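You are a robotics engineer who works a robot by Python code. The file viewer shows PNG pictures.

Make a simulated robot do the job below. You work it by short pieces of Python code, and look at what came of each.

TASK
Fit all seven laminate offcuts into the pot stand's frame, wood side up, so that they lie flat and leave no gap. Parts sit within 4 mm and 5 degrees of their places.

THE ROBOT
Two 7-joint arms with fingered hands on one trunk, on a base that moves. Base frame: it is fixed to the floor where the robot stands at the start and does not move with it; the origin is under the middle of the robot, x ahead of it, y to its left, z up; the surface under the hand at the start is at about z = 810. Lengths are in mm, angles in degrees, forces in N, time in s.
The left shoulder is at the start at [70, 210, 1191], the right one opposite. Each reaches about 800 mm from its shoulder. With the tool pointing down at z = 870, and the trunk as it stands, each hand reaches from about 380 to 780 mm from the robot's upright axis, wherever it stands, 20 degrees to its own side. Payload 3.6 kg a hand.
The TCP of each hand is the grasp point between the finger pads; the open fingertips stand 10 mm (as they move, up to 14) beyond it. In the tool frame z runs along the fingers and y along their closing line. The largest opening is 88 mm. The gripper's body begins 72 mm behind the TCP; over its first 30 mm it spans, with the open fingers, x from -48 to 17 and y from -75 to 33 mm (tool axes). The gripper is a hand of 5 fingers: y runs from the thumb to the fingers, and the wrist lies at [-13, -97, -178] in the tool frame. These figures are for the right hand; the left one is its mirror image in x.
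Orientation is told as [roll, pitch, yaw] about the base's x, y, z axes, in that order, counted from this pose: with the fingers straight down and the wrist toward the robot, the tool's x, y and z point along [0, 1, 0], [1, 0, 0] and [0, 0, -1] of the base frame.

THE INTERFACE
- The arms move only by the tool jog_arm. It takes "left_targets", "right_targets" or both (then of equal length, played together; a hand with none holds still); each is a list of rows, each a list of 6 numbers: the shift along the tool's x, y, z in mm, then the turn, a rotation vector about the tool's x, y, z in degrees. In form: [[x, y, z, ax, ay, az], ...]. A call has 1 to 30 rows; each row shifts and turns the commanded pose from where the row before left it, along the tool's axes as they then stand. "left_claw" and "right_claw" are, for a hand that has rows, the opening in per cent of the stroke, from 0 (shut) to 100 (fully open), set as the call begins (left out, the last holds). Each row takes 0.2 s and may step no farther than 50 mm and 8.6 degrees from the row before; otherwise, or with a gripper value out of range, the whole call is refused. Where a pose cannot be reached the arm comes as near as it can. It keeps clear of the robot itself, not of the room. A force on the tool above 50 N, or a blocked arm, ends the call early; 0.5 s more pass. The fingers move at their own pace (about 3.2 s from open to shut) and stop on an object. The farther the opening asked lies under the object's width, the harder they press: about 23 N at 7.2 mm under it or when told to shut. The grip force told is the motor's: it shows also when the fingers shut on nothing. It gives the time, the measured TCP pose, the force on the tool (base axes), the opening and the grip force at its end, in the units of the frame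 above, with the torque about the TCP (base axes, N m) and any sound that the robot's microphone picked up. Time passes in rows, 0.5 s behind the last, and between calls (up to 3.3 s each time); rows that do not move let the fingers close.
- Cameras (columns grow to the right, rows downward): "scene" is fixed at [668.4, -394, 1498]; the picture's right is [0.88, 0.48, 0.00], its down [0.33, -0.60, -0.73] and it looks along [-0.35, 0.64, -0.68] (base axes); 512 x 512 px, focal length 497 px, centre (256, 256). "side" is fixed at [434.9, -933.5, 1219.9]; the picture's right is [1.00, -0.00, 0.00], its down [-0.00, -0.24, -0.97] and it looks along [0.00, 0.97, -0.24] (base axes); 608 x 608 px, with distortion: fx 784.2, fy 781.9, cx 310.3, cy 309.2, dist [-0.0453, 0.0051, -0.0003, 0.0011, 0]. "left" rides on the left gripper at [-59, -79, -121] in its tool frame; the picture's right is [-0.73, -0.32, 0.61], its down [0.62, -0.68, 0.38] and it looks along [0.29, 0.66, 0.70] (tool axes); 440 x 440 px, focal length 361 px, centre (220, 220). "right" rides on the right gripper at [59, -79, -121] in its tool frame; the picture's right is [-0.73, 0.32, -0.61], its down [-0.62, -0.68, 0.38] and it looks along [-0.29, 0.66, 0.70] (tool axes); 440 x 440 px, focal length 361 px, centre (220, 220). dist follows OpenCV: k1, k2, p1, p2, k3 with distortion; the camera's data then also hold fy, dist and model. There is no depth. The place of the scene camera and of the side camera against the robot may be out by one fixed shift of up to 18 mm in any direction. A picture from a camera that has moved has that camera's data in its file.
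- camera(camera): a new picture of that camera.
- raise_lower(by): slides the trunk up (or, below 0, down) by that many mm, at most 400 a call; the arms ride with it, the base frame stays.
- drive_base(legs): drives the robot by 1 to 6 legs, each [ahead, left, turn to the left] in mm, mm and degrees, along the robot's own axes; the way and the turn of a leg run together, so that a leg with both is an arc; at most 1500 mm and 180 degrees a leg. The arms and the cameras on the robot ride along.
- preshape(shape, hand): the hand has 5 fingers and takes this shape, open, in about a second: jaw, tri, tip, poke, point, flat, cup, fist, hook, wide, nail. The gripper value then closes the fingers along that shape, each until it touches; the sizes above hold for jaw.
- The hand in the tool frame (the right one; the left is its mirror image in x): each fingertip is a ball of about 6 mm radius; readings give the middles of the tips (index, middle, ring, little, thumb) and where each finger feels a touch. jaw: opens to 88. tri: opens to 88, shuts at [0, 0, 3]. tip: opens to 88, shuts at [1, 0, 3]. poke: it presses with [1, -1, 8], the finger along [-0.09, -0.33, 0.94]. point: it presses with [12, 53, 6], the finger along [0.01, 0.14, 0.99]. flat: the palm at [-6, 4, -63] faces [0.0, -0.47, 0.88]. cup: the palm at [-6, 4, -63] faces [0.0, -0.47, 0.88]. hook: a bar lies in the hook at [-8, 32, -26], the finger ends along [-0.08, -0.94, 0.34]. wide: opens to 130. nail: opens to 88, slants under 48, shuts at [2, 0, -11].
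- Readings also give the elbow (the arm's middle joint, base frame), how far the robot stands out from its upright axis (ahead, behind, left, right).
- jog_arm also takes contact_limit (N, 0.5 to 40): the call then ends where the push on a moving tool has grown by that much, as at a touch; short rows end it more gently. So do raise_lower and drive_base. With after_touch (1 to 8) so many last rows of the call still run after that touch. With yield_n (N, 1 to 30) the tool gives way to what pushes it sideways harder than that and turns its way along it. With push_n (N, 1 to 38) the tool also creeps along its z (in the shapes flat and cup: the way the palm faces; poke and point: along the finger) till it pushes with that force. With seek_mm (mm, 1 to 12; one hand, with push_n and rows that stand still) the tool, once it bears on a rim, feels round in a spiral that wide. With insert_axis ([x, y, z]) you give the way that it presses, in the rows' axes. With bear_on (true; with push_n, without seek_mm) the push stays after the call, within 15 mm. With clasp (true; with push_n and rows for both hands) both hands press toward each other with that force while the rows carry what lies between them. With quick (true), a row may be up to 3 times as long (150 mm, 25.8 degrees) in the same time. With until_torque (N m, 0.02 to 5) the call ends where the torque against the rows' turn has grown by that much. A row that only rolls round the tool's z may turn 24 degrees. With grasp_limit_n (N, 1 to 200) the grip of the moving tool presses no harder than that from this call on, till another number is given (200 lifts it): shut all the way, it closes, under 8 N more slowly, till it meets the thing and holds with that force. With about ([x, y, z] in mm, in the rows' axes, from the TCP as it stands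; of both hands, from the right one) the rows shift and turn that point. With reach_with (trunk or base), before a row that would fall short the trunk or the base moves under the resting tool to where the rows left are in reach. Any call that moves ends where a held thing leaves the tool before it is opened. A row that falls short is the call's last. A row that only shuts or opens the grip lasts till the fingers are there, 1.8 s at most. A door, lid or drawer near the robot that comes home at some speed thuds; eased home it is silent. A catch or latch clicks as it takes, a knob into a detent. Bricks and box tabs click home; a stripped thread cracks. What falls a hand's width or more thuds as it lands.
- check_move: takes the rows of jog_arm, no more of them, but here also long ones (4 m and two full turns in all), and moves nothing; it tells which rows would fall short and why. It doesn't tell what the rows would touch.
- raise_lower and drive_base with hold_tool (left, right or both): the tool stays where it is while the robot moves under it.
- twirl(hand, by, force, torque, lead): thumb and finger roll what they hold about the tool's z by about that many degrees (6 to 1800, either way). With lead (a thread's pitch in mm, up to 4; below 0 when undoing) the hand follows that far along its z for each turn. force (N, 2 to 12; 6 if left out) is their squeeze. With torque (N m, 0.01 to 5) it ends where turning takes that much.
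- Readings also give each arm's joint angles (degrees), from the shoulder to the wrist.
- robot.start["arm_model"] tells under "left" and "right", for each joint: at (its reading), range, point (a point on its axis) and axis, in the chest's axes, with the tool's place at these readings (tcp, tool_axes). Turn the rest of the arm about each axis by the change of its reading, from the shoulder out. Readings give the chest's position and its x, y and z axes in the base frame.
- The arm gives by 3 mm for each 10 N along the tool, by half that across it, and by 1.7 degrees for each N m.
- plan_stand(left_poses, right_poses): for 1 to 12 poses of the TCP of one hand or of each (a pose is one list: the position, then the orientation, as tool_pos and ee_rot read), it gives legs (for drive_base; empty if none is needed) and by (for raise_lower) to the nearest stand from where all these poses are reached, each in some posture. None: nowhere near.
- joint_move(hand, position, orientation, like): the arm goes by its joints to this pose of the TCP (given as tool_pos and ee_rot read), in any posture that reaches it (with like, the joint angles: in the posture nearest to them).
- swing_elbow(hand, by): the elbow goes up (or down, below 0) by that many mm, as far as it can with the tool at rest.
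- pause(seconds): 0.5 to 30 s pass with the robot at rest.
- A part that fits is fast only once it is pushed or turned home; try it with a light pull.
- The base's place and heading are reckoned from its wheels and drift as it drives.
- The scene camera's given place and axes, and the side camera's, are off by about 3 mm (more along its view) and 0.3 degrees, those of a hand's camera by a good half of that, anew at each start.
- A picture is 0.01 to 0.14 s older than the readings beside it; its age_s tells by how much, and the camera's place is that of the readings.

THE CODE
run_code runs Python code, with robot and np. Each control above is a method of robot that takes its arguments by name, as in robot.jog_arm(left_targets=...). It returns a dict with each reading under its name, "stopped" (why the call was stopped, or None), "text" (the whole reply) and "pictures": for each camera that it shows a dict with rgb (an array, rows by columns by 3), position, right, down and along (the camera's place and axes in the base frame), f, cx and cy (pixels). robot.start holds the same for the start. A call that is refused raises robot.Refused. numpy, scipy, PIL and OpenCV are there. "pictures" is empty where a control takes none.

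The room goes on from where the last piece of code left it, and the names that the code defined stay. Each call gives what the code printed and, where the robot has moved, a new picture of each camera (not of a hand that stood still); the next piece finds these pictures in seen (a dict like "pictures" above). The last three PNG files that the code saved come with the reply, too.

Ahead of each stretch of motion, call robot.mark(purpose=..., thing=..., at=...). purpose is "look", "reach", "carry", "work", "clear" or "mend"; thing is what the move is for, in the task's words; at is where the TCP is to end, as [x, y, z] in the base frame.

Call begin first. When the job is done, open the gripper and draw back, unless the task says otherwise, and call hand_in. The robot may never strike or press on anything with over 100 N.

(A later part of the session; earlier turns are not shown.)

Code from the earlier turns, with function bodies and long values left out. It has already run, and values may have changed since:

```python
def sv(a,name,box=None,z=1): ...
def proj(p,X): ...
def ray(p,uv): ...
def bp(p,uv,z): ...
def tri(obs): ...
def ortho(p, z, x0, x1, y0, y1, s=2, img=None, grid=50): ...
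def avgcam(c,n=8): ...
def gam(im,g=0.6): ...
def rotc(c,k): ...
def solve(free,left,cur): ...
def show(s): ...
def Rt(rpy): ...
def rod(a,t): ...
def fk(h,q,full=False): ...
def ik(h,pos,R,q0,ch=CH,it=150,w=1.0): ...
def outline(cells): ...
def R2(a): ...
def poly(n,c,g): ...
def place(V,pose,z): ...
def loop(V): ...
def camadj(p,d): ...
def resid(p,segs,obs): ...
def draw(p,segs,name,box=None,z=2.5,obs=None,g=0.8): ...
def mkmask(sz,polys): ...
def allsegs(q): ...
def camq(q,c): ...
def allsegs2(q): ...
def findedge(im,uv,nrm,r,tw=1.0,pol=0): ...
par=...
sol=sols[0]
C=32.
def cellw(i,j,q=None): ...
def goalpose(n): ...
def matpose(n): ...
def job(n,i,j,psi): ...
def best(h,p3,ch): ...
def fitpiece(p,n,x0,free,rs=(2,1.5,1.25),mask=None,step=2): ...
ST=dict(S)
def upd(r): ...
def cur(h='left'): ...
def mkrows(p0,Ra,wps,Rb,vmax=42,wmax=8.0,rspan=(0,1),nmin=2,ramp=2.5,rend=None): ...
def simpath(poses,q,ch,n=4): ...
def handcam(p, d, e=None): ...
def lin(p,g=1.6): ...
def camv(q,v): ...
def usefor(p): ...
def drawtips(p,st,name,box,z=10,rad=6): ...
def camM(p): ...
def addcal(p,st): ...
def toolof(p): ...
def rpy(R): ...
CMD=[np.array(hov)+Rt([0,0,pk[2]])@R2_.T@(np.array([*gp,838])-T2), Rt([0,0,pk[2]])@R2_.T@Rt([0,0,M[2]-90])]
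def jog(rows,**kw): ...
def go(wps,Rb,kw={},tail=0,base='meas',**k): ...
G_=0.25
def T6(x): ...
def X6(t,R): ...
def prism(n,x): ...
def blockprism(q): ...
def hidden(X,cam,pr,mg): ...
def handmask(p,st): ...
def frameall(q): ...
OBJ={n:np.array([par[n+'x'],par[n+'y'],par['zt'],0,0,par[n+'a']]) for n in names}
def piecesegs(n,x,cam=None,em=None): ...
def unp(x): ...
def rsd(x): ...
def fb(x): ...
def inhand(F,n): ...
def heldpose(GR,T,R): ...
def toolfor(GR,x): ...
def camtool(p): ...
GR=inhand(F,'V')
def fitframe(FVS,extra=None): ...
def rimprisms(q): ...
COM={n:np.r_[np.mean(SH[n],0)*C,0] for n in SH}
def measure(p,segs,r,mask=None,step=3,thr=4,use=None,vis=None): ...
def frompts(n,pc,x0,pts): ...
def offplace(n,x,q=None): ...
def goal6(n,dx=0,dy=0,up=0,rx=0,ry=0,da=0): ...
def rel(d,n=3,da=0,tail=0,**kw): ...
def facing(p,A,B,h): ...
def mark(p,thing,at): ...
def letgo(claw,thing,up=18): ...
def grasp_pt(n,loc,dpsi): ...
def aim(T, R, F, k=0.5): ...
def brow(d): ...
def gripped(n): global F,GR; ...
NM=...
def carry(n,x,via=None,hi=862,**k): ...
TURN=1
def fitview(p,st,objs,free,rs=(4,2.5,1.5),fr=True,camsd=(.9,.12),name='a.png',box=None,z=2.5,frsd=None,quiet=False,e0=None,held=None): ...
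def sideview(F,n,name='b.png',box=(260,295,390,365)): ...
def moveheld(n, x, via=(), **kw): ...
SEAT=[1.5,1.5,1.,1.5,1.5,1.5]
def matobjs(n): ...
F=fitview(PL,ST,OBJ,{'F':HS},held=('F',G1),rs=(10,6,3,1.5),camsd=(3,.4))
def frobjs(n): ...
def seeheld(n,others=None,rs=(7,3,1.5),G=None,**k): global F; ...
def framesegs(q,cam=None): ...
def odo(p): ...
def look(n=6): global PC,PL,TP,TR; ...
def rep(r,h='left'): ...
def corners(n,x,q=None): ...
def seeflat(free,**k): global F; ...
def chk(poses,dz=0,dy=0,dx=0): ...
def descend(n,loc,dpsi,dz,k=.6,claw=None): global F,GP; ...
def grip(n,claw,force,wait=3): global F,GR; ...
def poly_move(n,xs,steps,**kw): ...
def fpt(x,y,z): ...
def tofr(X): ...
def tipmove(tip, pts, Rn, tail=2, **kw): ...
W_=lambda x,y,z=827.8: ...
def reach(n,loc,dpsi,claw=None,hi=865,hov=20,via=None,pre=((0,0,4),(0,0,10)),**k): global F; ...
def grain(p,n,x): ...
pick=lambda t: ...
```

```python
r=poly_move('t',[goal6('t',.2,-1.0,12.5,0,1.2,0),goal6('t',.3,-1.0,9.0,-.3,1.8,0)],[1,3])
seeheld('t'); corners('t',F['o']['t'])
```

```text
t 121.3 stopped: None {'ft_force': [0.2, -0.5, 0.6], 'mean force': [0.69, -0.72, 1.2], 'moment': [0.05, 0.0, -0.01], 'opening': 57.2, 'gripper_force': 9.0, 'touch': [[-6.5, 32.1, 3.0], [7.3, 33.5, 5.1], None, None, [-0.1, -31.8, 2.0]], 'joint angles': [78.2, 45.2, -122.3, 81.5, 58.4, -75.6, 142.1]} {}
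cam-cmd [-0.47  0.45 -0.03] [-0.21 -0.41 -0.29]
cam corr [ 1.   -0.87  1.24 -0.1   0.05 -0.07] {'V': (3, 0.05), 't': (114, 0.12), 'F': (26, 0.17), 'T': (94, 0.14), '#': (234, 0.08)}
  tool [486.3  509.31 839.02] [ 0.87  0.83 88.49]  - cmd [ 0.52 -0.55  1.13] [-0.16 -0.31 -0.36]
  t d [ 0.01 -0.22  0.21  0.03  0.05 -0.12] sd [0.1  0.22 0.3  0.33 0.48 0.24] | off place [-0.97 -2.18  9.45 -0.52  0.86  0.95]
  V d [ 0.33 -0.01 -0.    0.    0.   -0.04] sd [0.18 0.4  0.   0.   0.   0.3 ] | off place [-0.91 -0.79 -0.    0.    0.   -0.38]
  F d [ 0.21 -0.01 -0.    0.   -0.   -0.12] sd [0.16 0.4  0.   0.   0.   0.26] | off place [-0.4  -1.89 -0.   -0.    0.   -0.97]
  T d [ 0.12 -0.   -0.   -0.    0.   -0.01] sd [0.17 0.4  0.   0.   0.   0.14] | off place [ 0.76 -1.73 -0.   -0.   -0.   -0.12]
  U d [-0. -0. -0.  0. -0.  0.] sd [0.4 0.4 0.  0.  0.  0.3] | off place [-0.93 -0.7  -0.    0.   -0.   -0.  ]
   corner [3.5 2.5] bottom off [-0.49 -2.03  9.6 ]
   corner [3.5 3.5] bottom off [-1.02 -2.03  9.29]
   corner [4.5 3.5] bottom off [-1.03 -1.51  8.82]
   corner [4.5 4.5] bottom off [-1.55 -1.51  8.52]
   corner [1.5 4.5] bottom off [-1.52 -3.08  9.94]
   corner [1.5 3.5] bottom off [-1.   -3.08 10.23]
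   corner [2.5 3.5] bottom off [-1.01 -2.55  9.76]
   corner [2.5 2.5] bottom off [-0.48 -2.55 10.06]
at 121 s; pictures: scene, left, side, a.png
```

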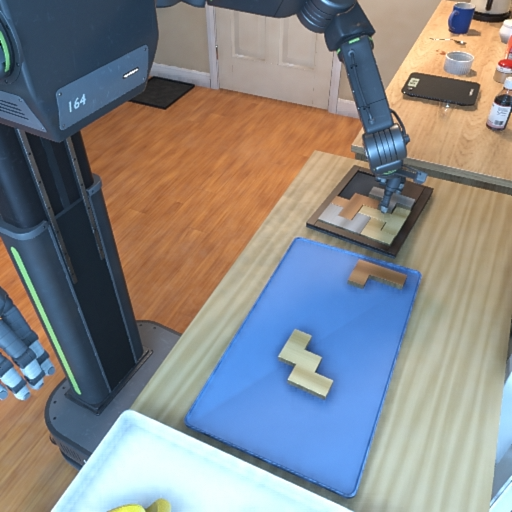

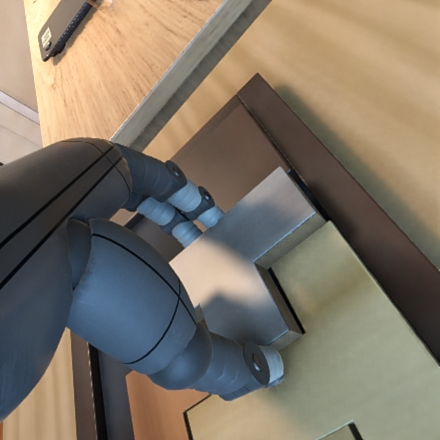

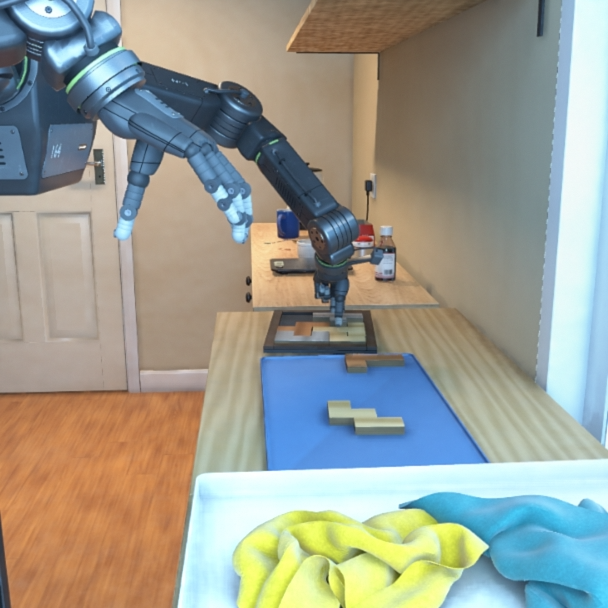

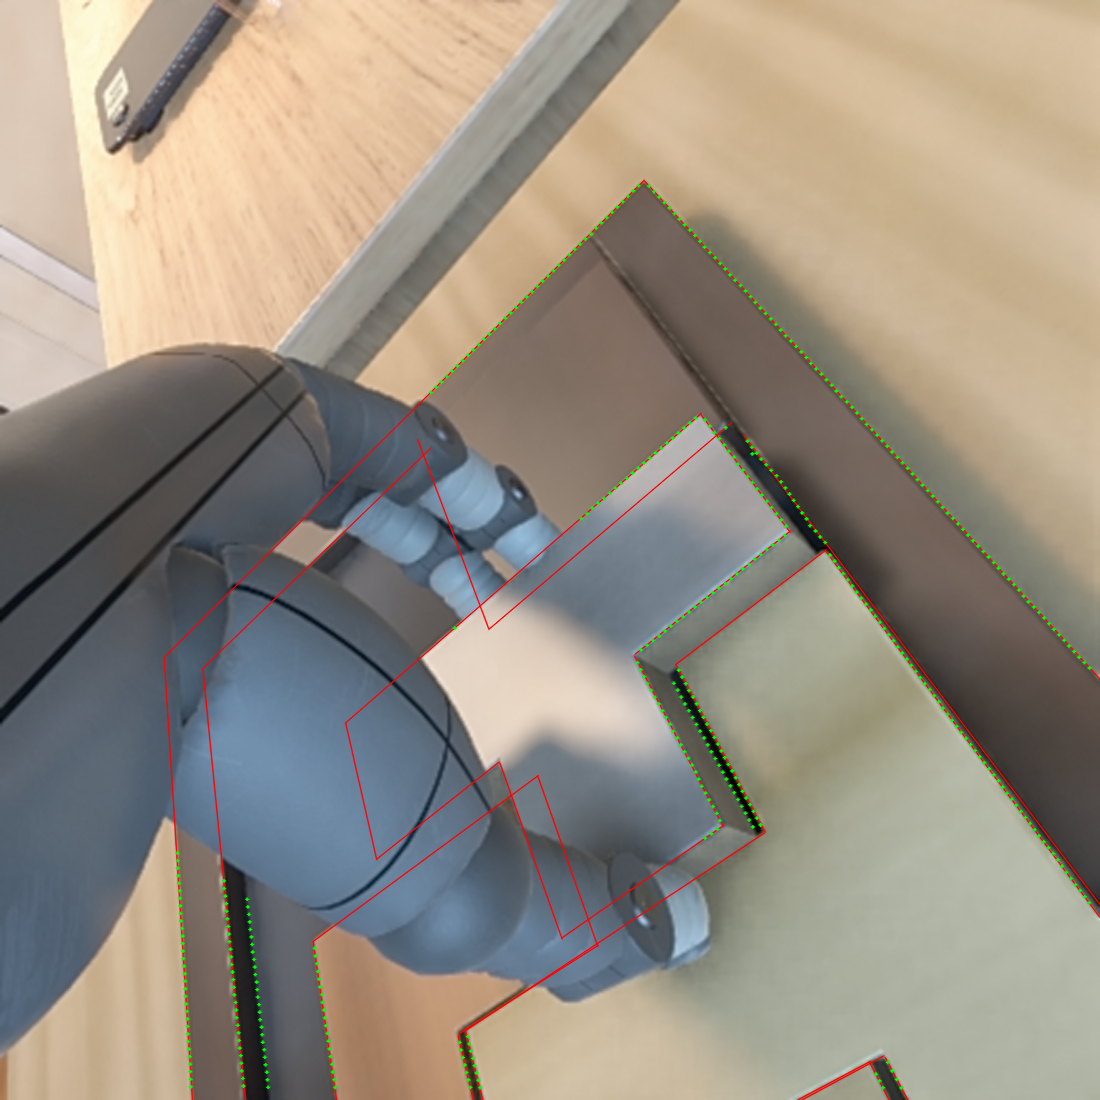

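```python
mark('clear',NM['t'],CMD[0]+[0,0,1.3])
r=jog([brow([0,0,1.3]),[0.]*6],left_claw=79)
OBJ['t']=goal6('t',-.5,-1.5)
seeflat({'t':SEAT}); sideview(F,'t','c.png')
```

```text
t 122.3 stopped: None {'ft_force': [0.5, -0.9, 0.3], 'moment': [0.03, -0.01, 0.0], 'opening': 68.4, 'gripper_force': 0.0, 'touch': [None, [3.7, 42.1, 10.6], None, None, None], 'joint angles': [78.2, 45.2, -122.2, 81.4, 58.5, -75.7, 141.9]} {}
cam-cmd [ 0.57 -1.34  0.92] [-0.13 -0.53 -0.14]
cam corr [ 0.61  0.42 -0.09 -0.19 -0.02 -0.16] {'V': (3, 0.07), 't': (89, 0.08), 'F': (29, 0.14), 'T': (96, 0.1), '#': (266, 0.14)}
  tool [487.24 508.7  839.73] [ 0.88  0.8  88.55]  - cmd [ 1.45 -1.16  0.54] [-0.16 -0.34 -0.3 ]
  V d [ 0.43 -0.02 -0.    0.    0.   -0.05] sd [0.18 0.4  0.   0.   0.   0.3 ] | off place [-0.82 -0.79 -0.    0.    0.   -0.39]
  t d [-0.4  -0.27  0.1  -0.08  0.15 -0.3 ] sd [0.26 0.43 0.64 0.66 0.57 0.43] | off place [-0.77 -1.61 -0.01 -0.16 -0.07 -0.3 ]
  F d [ 0.23  0.21 -0.    0.   -0.    0.05] sd [0.16 0.3  0.   0.   0.   0.21] | off place [-0.3  -1.58 -0.   -0.    0.   -0.8 ]
  T d [ 0.15 -0.11 -0.   -0.    0.   -0.04] sd [0.17 0.23 0.   0.   0.   0.13] | off place [ 0.82 -1.82 -0.   -0.   -0.   -0.15]
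  U d [-0.  0.  0. -0.  0.  0.] sd [0.4 0.4 0.  0.  0.  0.3] | off place [-0.93 -0.7  -0.    0.   -0.   -0.  ]
at 122 s; pictures: scene, left, side, a.png, c.png
```

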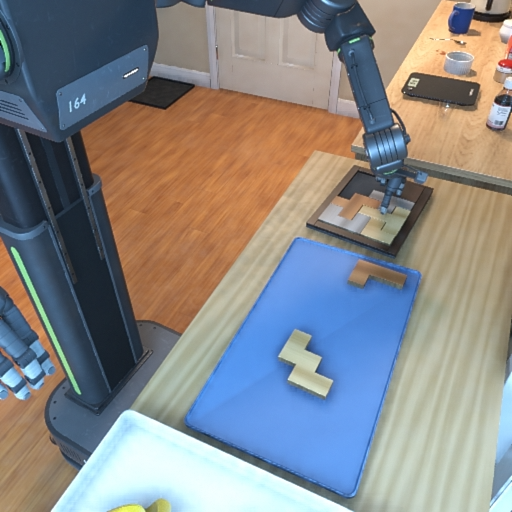

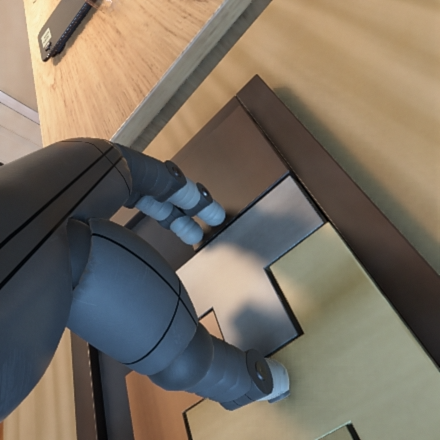

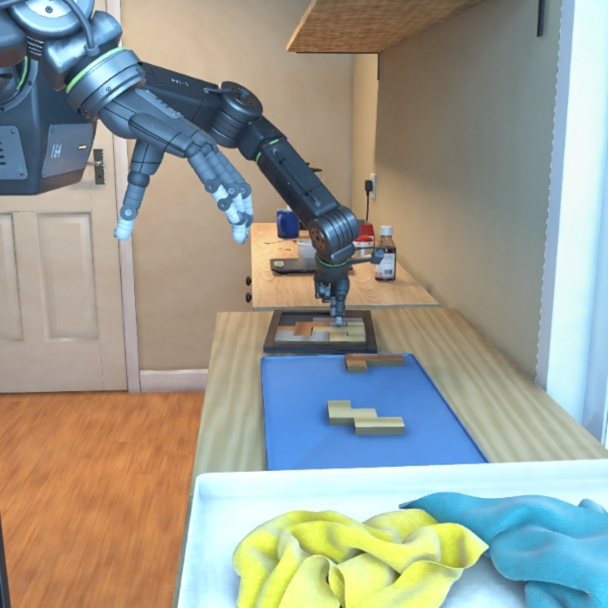

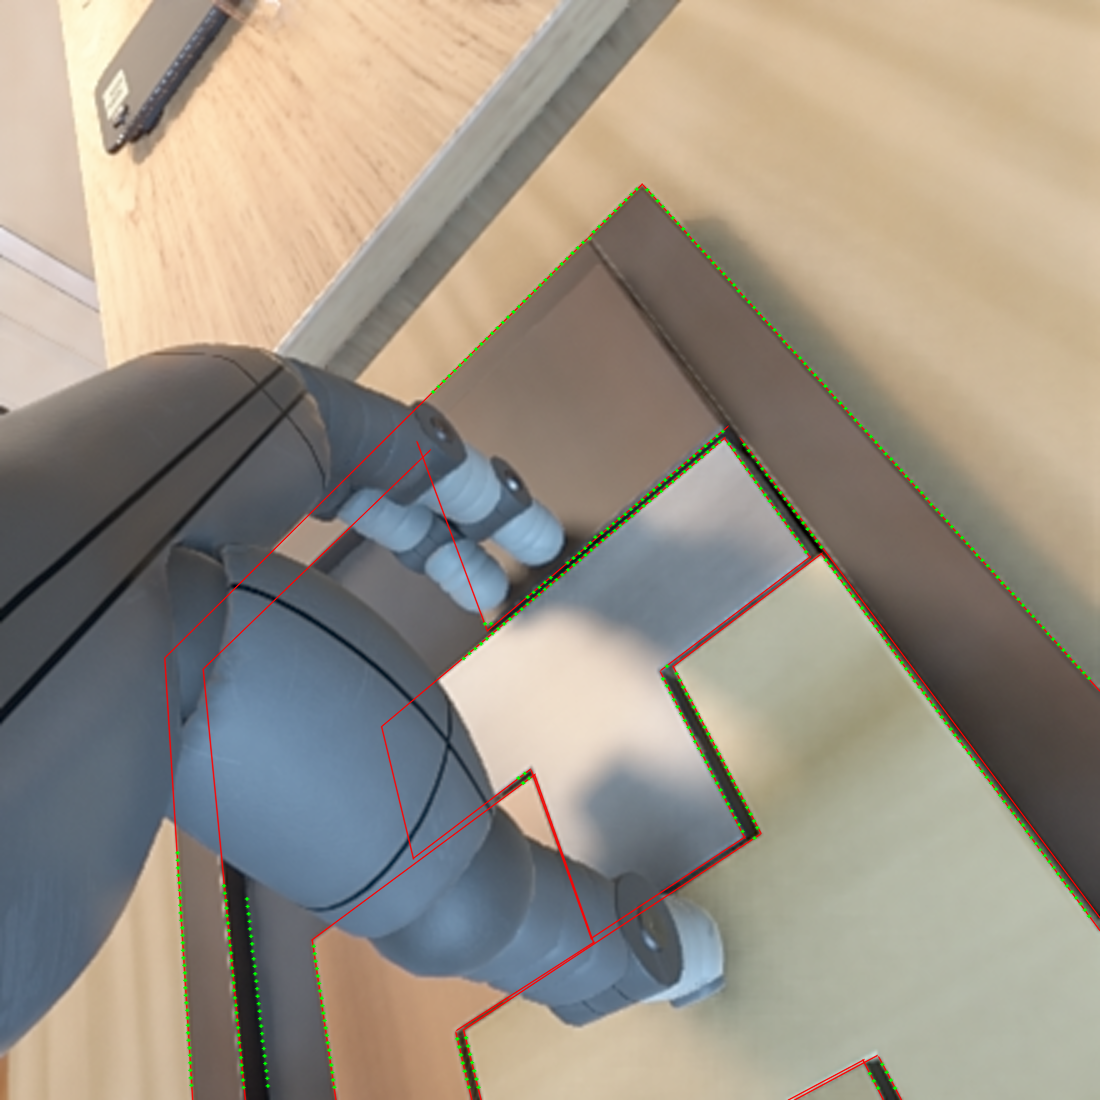

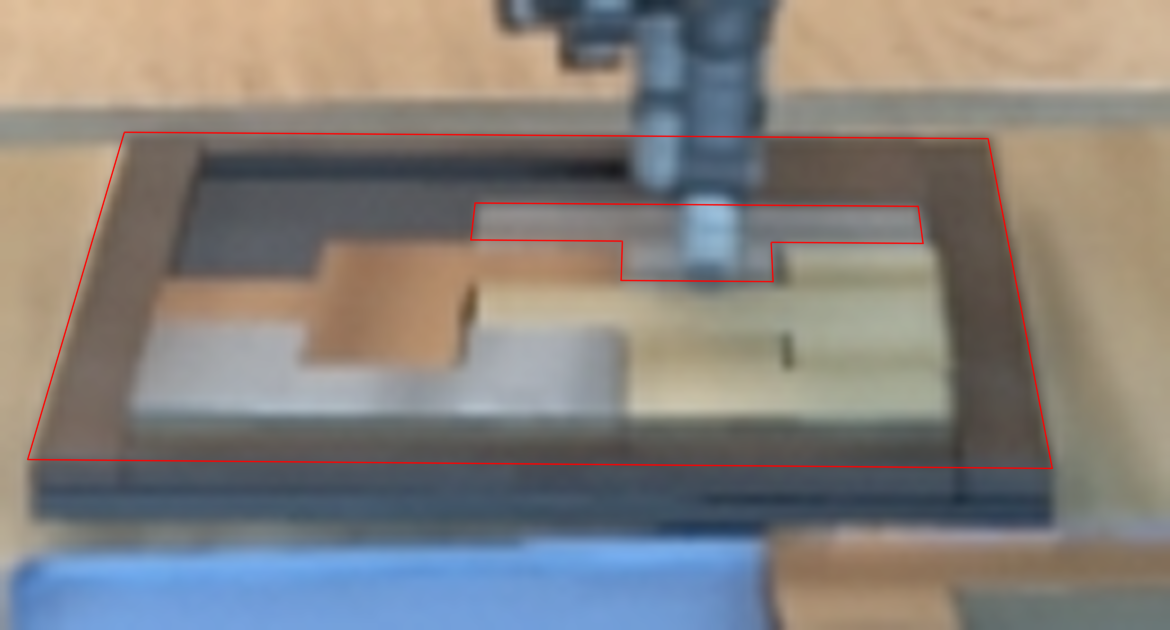

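```python
import inspect
OBJ['t']=goal6('t',-.77,-1.6,0,0,0,-.3)
print({k:np.round(v,1) for k,v in OBJ.items()})
print(par, TURN, sol['W'], sol['L'], COM['W'], COM['L'])
print(poly('W',C,G_), poly('L',C,G_))
print(ST['text'] if 'text' in ST else ST)
from PIL import Image
Image.fromarray(np.asarray(robot.camera(camera='scene')['pictures']['scene']['rgb']).astype(np.uint8)).resize((1024,1024),Image.LANCZOS).save('a.png')
Image.fromarray(np.asarray(robot.camera(camera='side')['pictures']['side']['rgb']).astype(np.uint8)).resize((1216,1216),Image.LANCZOS).save('b.png')
Image.fromarray(np.asarray(robot.camera(camera='left')['pictures']['left']['rgb']).astype(np.uint8)).resize((880,880),Image.LANCZOS).save('c.png')
```

```text
{'V': array([515.6, 430.2, 829.1,  -0. ,  -0. , 177.7]), 'L': array([507.2, 268. , 824.8,   0. ,   0. ,   0.9]), 't': array([517.9, 493.3, 829.1,   0. ,   0. ,  87.8]), 'F': array([390.7, 498.1, 829.1,  -0. ,  -0. , -92.8]), 'W': array([472.2,  21. , 824.8,   0. ,   0. ,   0.6]), 'T': array([517.2, 429.3, 829.1,   0. ,   0. ,  87.9]), 'U': array([451.8, 432.6, 829.1,  -0. ,   0. , 178.1])}
{'c': 32.0, 'g': np.float64(0.2476333325867866), 'zt': np.float64(824.7861224240114), 'h': 11.8, 'fx': 387.7, 'fy': 403.45, 'fa': np.float64(-1.9484002465121795), 'fw': 161.3, 'fl': 225.0, 'rw': 17.5, 'zr': 823.2, 'zb': 828.1, 'bw': 64.15, 'ztab': 812.0, 'Vx': np.float64(409.3179171737595), 'Vy': np.float64(251.1934070763627), 'Va': np.float64(4.28130009994009), 'Lx': np.float64(506.7368395955429), 'Ly': np.float64(267.798843329202), 'La': np.float64(1.081950112252828), 'tx': np.float64(418.7426439575963), 'ty': np.float64(124.9731744630346), 'ta': np.float64(4.299664045997967), 'Fx': np.float64(520.699163352114), 'Fy': np.float64(129.68648089815255), 'Fa': np.float64(4.251307702403975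), 'Wx': np.float64(472.28878166889433), 'Wy': np.float64(20.49053512354701), 'Wa': np.float64(0.6167540160838305), 'Tx': np.float64(423.25999958086203), 'Ty': np.float64(-100.47423569788548), 'Ta': np.float64(12.883843378201027), 'Ux': np.float64(535.6515910922387), 'Uy': np.float64(-72.55745095007961), 'Ua': np.float64(4.168357514902616), 'scene0': np.float64(-1.2285890201181837), 'scene1': np.float64(-3.0588948074538678), 'scene2': np.float64(-1.0794904490210708), 'scene3': np.float64(0.02093035166919154), 'scene4': np.float64(0.2012132851484987), 'scene5': np.float64(0.1037626678762496), 'right0': np.float64(1.3424637284843859), 'right1': np.float64(-0.5776320928848087), 'right2': np.float64(0.9604208220225667), 'right3': np.float64(-0.05965564292723669), 'right4': np.float64(-0.1254968355594716), 'right5': np.float64(0.001751926543130566), 'left0': np.float64(-0.8434865624475408), 'left1': np.float64(0.5725049561596351), 'left2': np.float64(-1.3120297117559905), 'left3': np.float64(-0.08128625652536413), 'left4': np.float64(-0.6116581051268464), 'left5': np.float64(0.029146979290098275), 'side0': np.float64(0.1914098396216567), 'side1': np.float64(3.212822124737589), 'side2': np.float64(0.6332996807960991), 'side3': np.float64(-0.19797309227081142), 'side4': np.float64(-0.06310840030216701), 'side5': np.float64(-0.22939084504172016), 'sx': np.float64(-11.525485658709746), 'sy': np.float64(1.7116076348983553), 'sz': np.float64(-4.959777794587826), 'zf': 817.1, 'zp': 829.1} 1 (3, (0, 5), {(0, 4), (1, 5), (0, 3), (1, 4), (2, 5)}) (0, (0, 5), {(1, 6), (2, 6), (0, 5), (0, 6)}) [25.6 25.6  0. ] [24. 24.  0.]
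[[-15.75  16.25]
 [ 16.25  16.25]
 [ 16.25 -15.75]
 [ 79.75 -15.75]
 [ 79.75  15.75]
 [ 47.75  15.75]
 [ 47.75  47.75]
 [ 15.75  47.75]
 [ 15.75  79.75]
 [-15.75  79.75]] [[-15.75 -15.75]
 [ 15.75 -15.75]
 [ 15.75  16.25]
 [ 79.75  16.25]
 [ 79.75  47.75]
 [-15.75  47.75]]
t: 122.3
left_tool_pos: [487.1, 507.3, 841.2]
left_ee_rot: [0.9, 0.7, 88.5]
left_ft_force: [0.5, -0.9, 0.3]
left_moment: [0.03, -0.01, 0.0]
left_opening: 68.4
left_gripper_force: 0.0
left_shape: tri
left_fingertips: [[-6.9, 41.1, 2.4], [8.4, 40.6, 4.2], [21.0, -4.2, -53.3], [30.7, -5.5, -57.5], [-0.5, -40.5, 2.1]]
left_touch: [-, [3.7, 42.1, 10.6], -, -, -]
left_joint angles: [78.2, 45.2, -122.2, 81.4, 58.5, -75.7, 141.9]
left_elbow: [285.5, 532.6, 1213.0]
right_tool_pos: [322.2, -269.4, 1117.4]
right_ee_rot: [0.1, -0.1, -0.1]
right_ft_force: [-0.6, 0.1, 1.0]
right_moment: [0.02, -0.04, 0.0]
right_opening: 87.7
right_gripper_force: 0.0
right_shape: jaw
right_fingertips: [[5.6, 49.2, 2.8], [-8.6, 50.5, 2.9], [-22.6, 49.6, -0.7], [-37.0, 48.2, -16.4], [0.1, -49.9, 0.6]]
right_joint angles: [109.2, 117.8, -98.7, 141.6, 75.4, -68.2, 26.0]
right_elbow: [-50.2, -371.8, 1234.2]
left joints allow a turn about the tool's z of: [190.0, -60.0]
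trunk travel left (down, up): [-813.0, 127.0]
robot x, y, heading: [-9.4, 122.0, -0.3]
stands out: [573.0, 267.0, 486.0, 560.0]
chest position: [-6.2, 120.8, 1275.7]
chest axes: [[1.0, -0.0012, -0.0017], [0.0012, 1.0, 0.0005], [0.0017, -0.0005, 1.0]]
at 122 s; pictures: a.png, b.png, c.png
```

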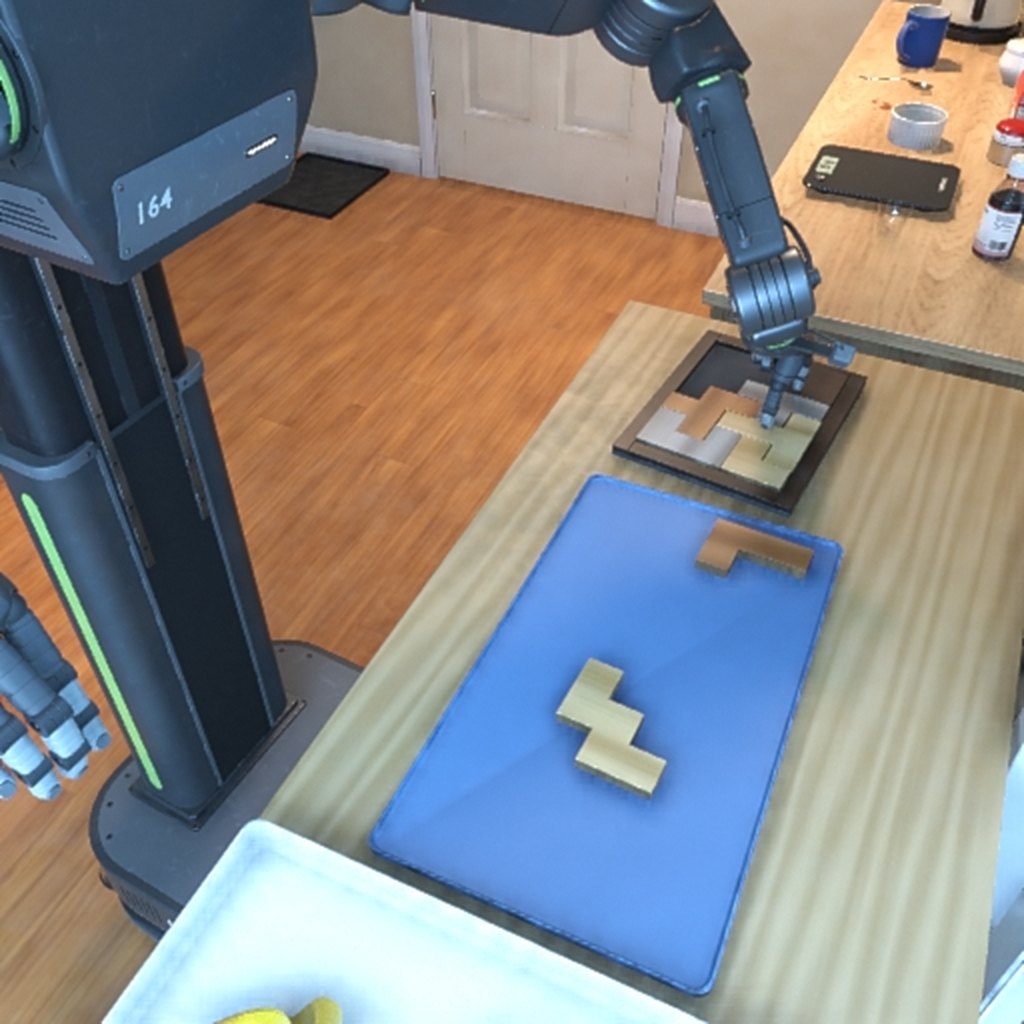

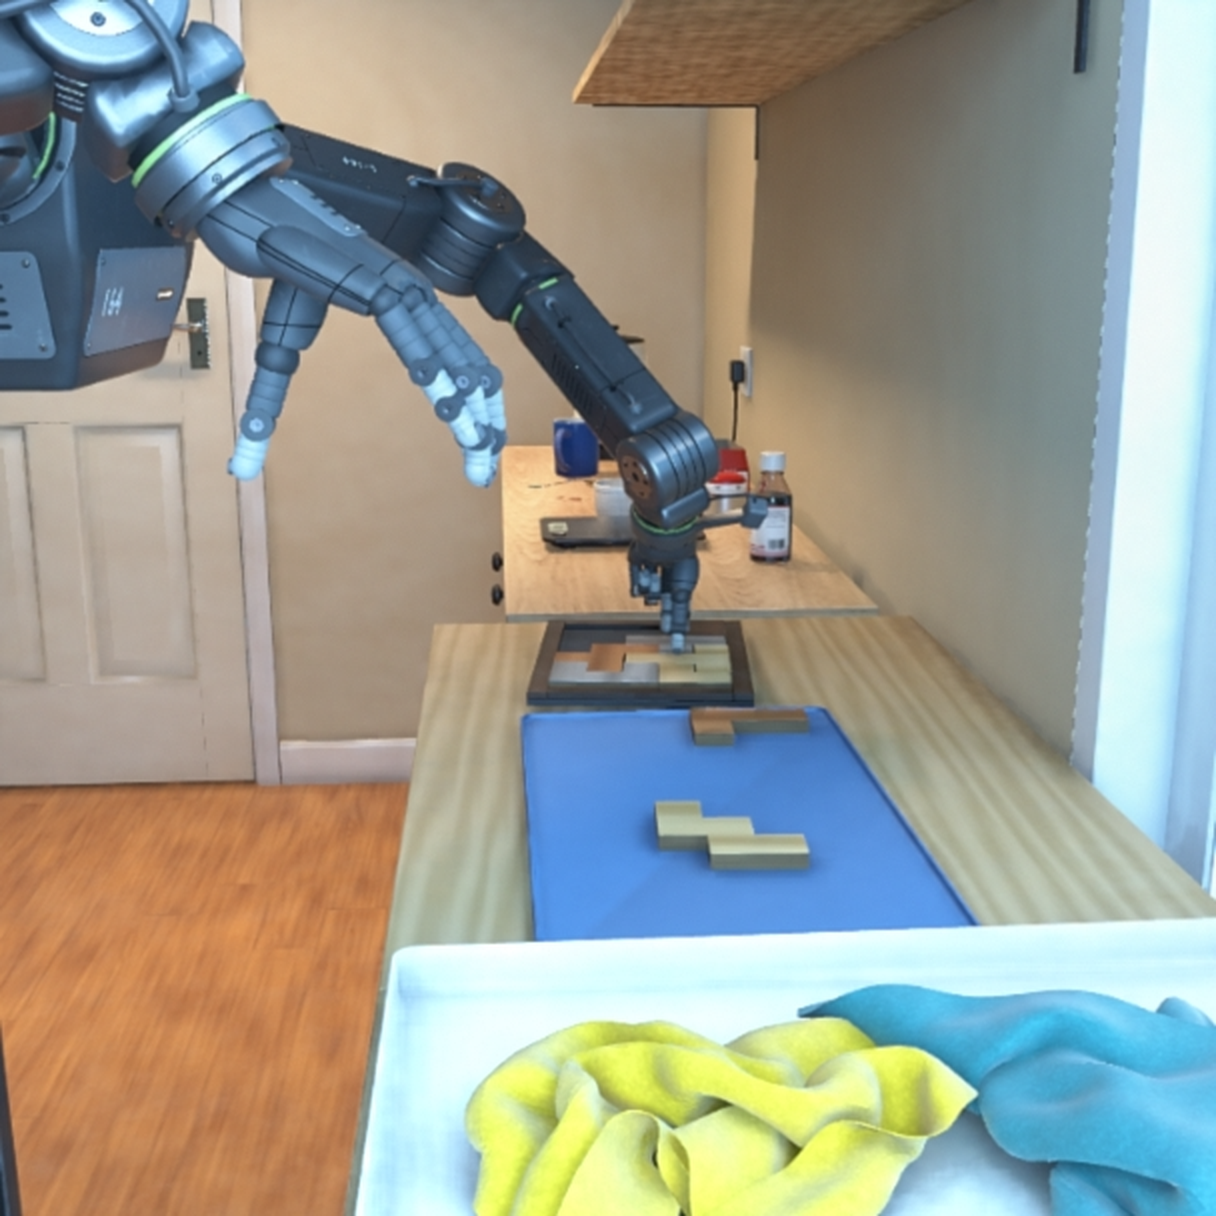

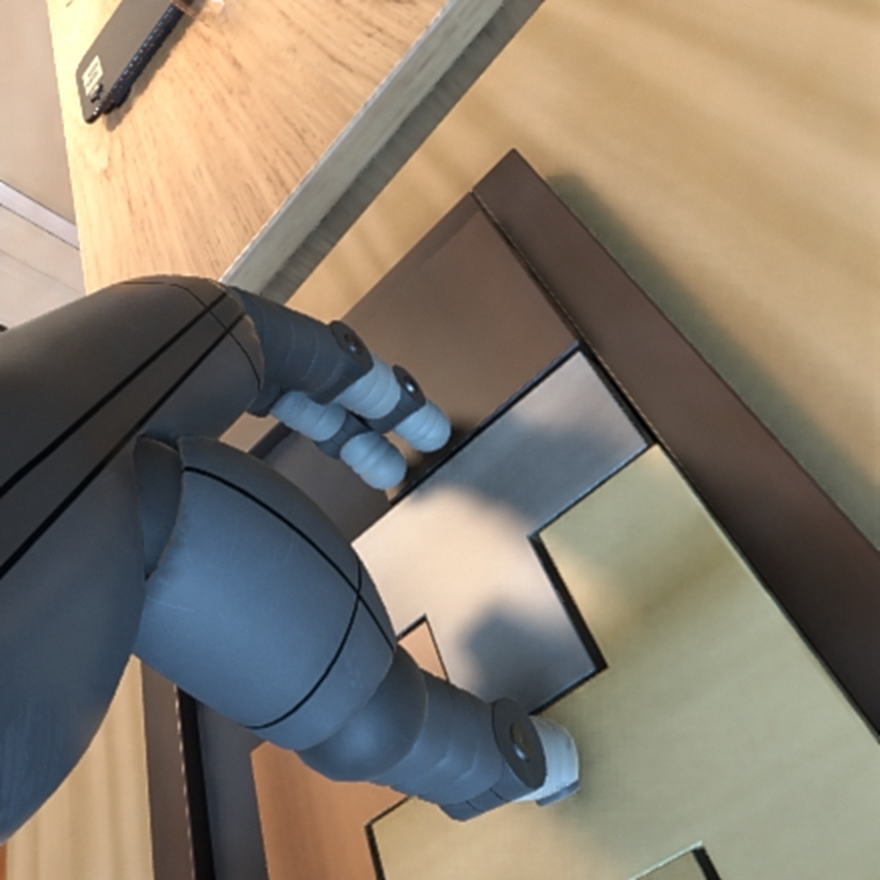

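```python
print(CMD[0], rpy(CMD[1]))
print('A',chk([(487,490,865,88),(488,70,865,1),(488,53,824,1)]))
print('A early',chk([(487,490,865,88),(488,250,865,10),(488,70,865,1),(488,53,824,1)]))
print('A+place',chk([(487,490,865,88),(488,250,865,10),(488,70,865,1),(488,53,824,1),(488,70,862,0),(440,400,862,-92),(425,530,862,-92),(425,548,835,-92)]))
print('A+place late',chk([(487,490,865,88),(488,70,865,1),(488,53,824,1),(488,70,862,0),(425,530,862,-92),(425,548,835,-92)]))
print('B',chk([(487,490,865,88),(504,60,865,90),(504,37,824,90)]))
print('A+place+L',chk([(487,490,865,88),(488,250,865,10),(488,70,865,1),(488,53,824,1),(488,70,862,0),(440,400,862,-92),(425,530,862,-92),(425,548,835,-92),(425,548,865,-92),(537,300,865,-89),(537,300,824,-89),(537,300,865,-89),(423,596,865,-92),(423,596,835,-92)]))
```

```text
[485.78532508 509.85956828 839.18479358] [ 1.03311401  1.14051656 88.8505712 ]
A every row is in reach
A early every row is in reach
A+place every row is in reach
A+place late left hand would fall short: row 5 (row 5: joint 3 at its end (1 is at the shoulder); short by 194.0 mm and 38.0 degrees; another posture of the arm reaches the last pose; with reach_with the robot looks for a place from which the rows are in reach)
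B left hand would fall short: row 2, 3 (row 2: joint 2, 3, 6 at its end (1 is at the shoulder); short by 61.0 mm and 1.0 degrees; no clear posture reaches the last pose from here; it does with the base 71.0 mm ahead and -71.0 to the left; it does with the tool turned by [-21.0, -21.0, 0.0] degrees about the base axes; with reach_with the robot looks for a place from which the rows are in reach)
A+place+L every row is in reach
at 122 s; pictures: scene, side
```

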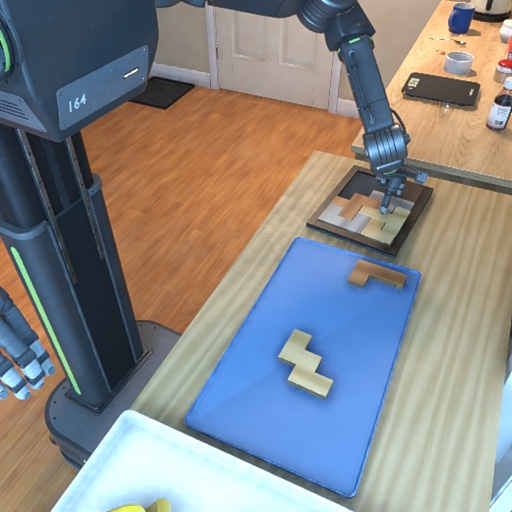

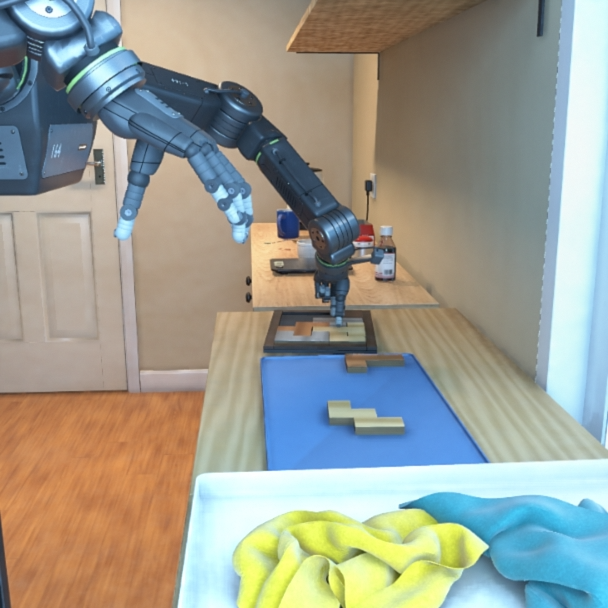

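```python
print(NM)
r=reach('W',(16,32),0,claw=86,hi=868,hov=22)
print(OBJ['W'].round(2))
```

```text
{'V': 'small corner laminate offcut', 'U': 'U-shaped laminate offcut', 'F': 'F-shaped laminate offcut', 'T': 'large T laminate offcut', 't': 'small T laminate offcut', 'W': 'stair-shaped laminate offcut', 'L': 'L-shaped laminate offcut'}
15 every row is in reach
t 126.7 stopped: None {'ft_force': [-0.1, 0.5, 0.0], 'moment': [0.0, 0.03, -0.02], 'opening': 74.9, 'gripper_force': 0.1, 'joint angles': [73.6, 0.7, -118.6, 81.0, 35.0, -65.9, 108.1]} {}
cam-cmd [-2.5  -2.96 -2.44] [ 0.17  0.16 -0.09]
cam corr [ 0.35  0.16  0.52  0.19 -0.04 -0.03] {'L': (18, 0.21), 'W': (220, 0.09)}
  tool [485.83  50.71 845.12] [0.36 0.13 0.48]  - cmd [-2.04 -2.44 -1.67] [ 0.36  0.13 -0.12]
  W d [ 0.56  0.22  0.   -0.   -0.    0.1 ] sd [0.77 0.69 0.   0.   0.   0.19] [472.76  21.2  824.79  -0.    -0.     0.7 ]
[472.76  21.2  824.79  -0.    -0.     0.7 ]
at 127 s; pictures: scene, left, side, a.png
```

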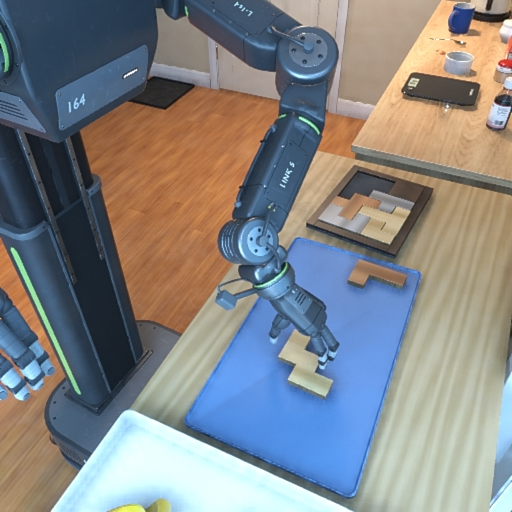

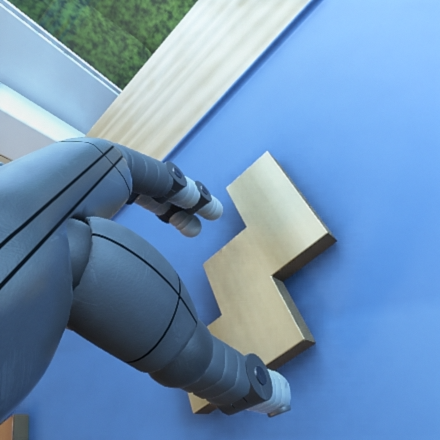

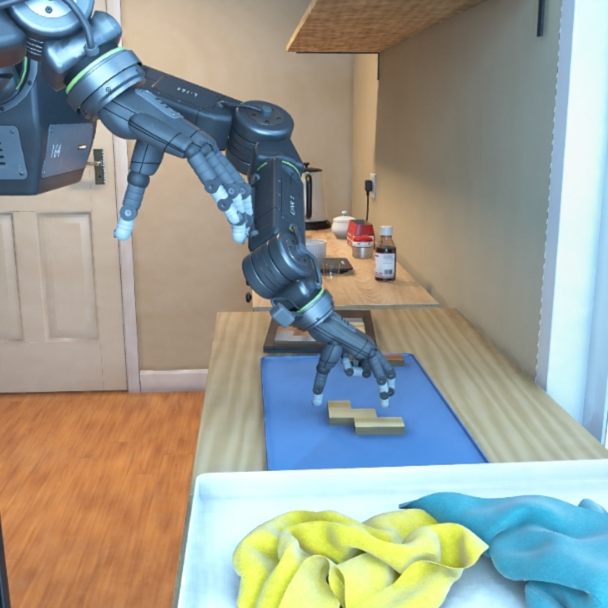

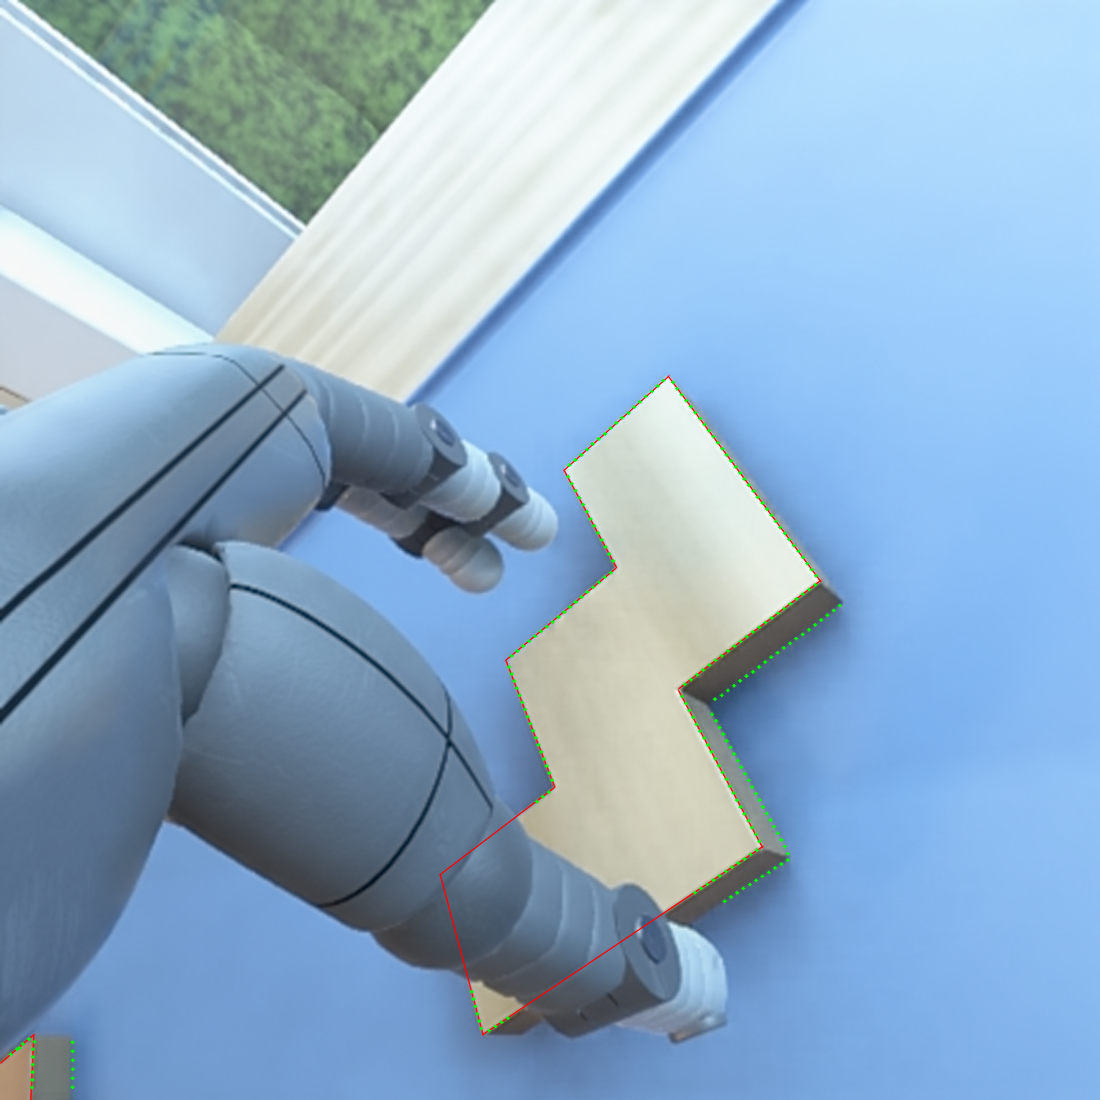

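```python
descend('W',(16,32.8),0,0.1,k=.7)
```

```text
4 rows; aim [489.78  55.9  826.05] [-0.26 -0.09  0.79]
t 128.1 stopped: None {'ft_force': [0.2, -1.2, 0.2], 'moment': [0.03, 0.0, -0.01], 'opening': 74.9, 'gripper_force': 0.0, 'joint angles': [69.0, 1.9, -116.2, 78.1, 30.7, -64.9, 106.0]} {}
cam-cmd [-0.92  0.66 -0.43] [ 0.28  0.02 -0.29]
cam corr [-0.3  -0.5  -0.04 -0.03 -0.02 -0.03] {'L': (4, 0.1), 'W': (203, 0.11)}
  tool [488.64  55.96 825.58] [-0.01 -0.09  0.47]  - cmd [-1.14  0.06 -0.48] [ 0.25  0.   -0.32]
  W d [ 0.03 -0.03 -0.   -0.    0.    0.01] sd [0.38 0.35 0.   0.   0.   0.18] [472.79  21.17 824.79  -0.     0.     0.72]
miss [-0.28 -1.76 -0.69]
at 128 s; pictures: scene, left, side, a.png
```

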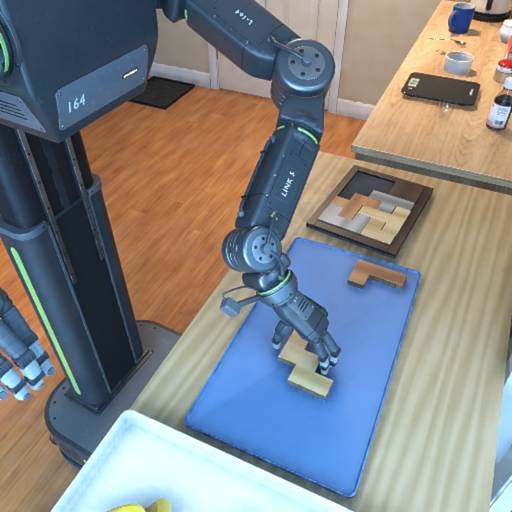

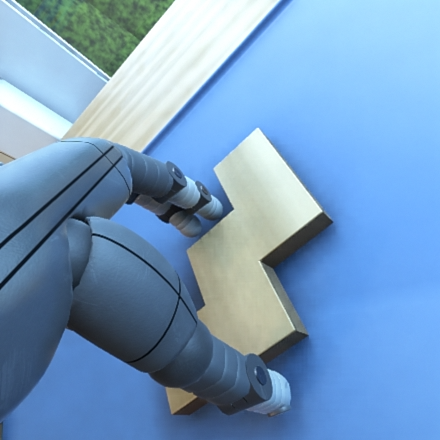

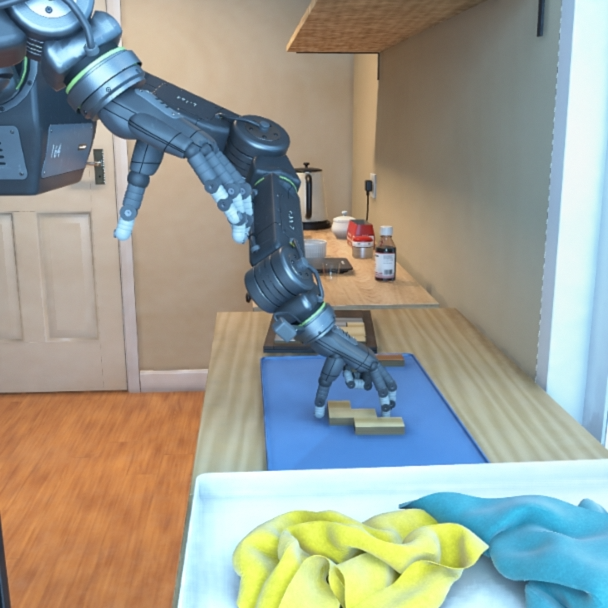

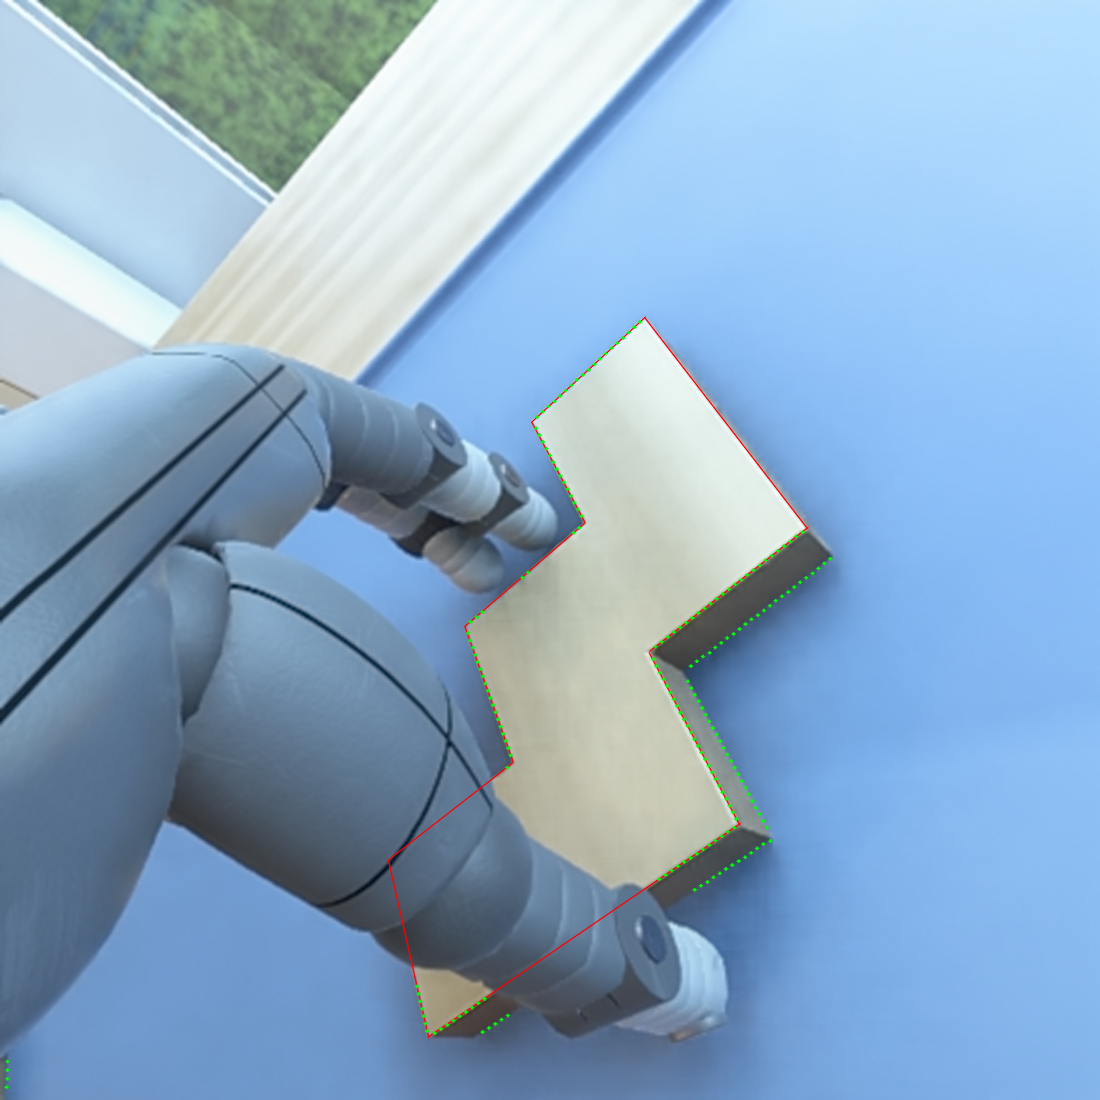

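```python
GP=GP+[0,-.4,-.15]
grip('W',60,9,wait=4)
```

```text
t 129.5 stopped: None {'ft_force': [0.3, -0.2, -0.4], 'mean force': [0.24, 0.23, -0.07], 'moment': [-0.05, 0.0, 0.0], 'opening': 58.7, 'gripper_force': 9.0, 'touch': [[-7.3, 32.3, 2.6], [7.7, 32.0, 2.3], None, None, [-0.2, -31.0, 2.7]], 'joint angles': [68.8, 1.6, -116.2, 77.7, 30.7, -64.8, 106.0]} {}
cam-cmd [-0.74  1.42  0.17] [ 0.21  0.01 -0.23]
cam corr [-0.42 -0.06 -1.36 -0.13 -0.1   0.  ] {'W': (183, 0.1)}
  tool [488.59  55.26 824.19] [-0.18 -0.17  0.56]  - cmd [-0.96  1.09 -1.19] [ 0.07 -0.08 -0.22]
  W d [ 1.    0.13  0.    0.    0.   -0.18] sd [1.11 1.12 0.   0.   0.   0.22] [473.76  21.33 824.79   0.     0.     0.52]
in hand [ -33.78  -15.17   -0.53 -179.82   -0.17   90.04]
cam corr [ 0.  0.  0. -0.  0.  0.] {'W': (217, 0.09)}
  tool [488.82  55.59 825.55] [-0.05 -0.07  0.56]  - cmd [-0.74  1.42  0.17] [ 0.21  0.01 -0.23]
  W d [-0.01  0.   -0.01  0.07  0.04 -0.06] sd [0.08 0.11 0.15 0.16 0.19 0.1 ] [474.02  21.64 826.1    0.17   0.17   0.57]
at 130 s; pictures: scene, left, side, a.png
```

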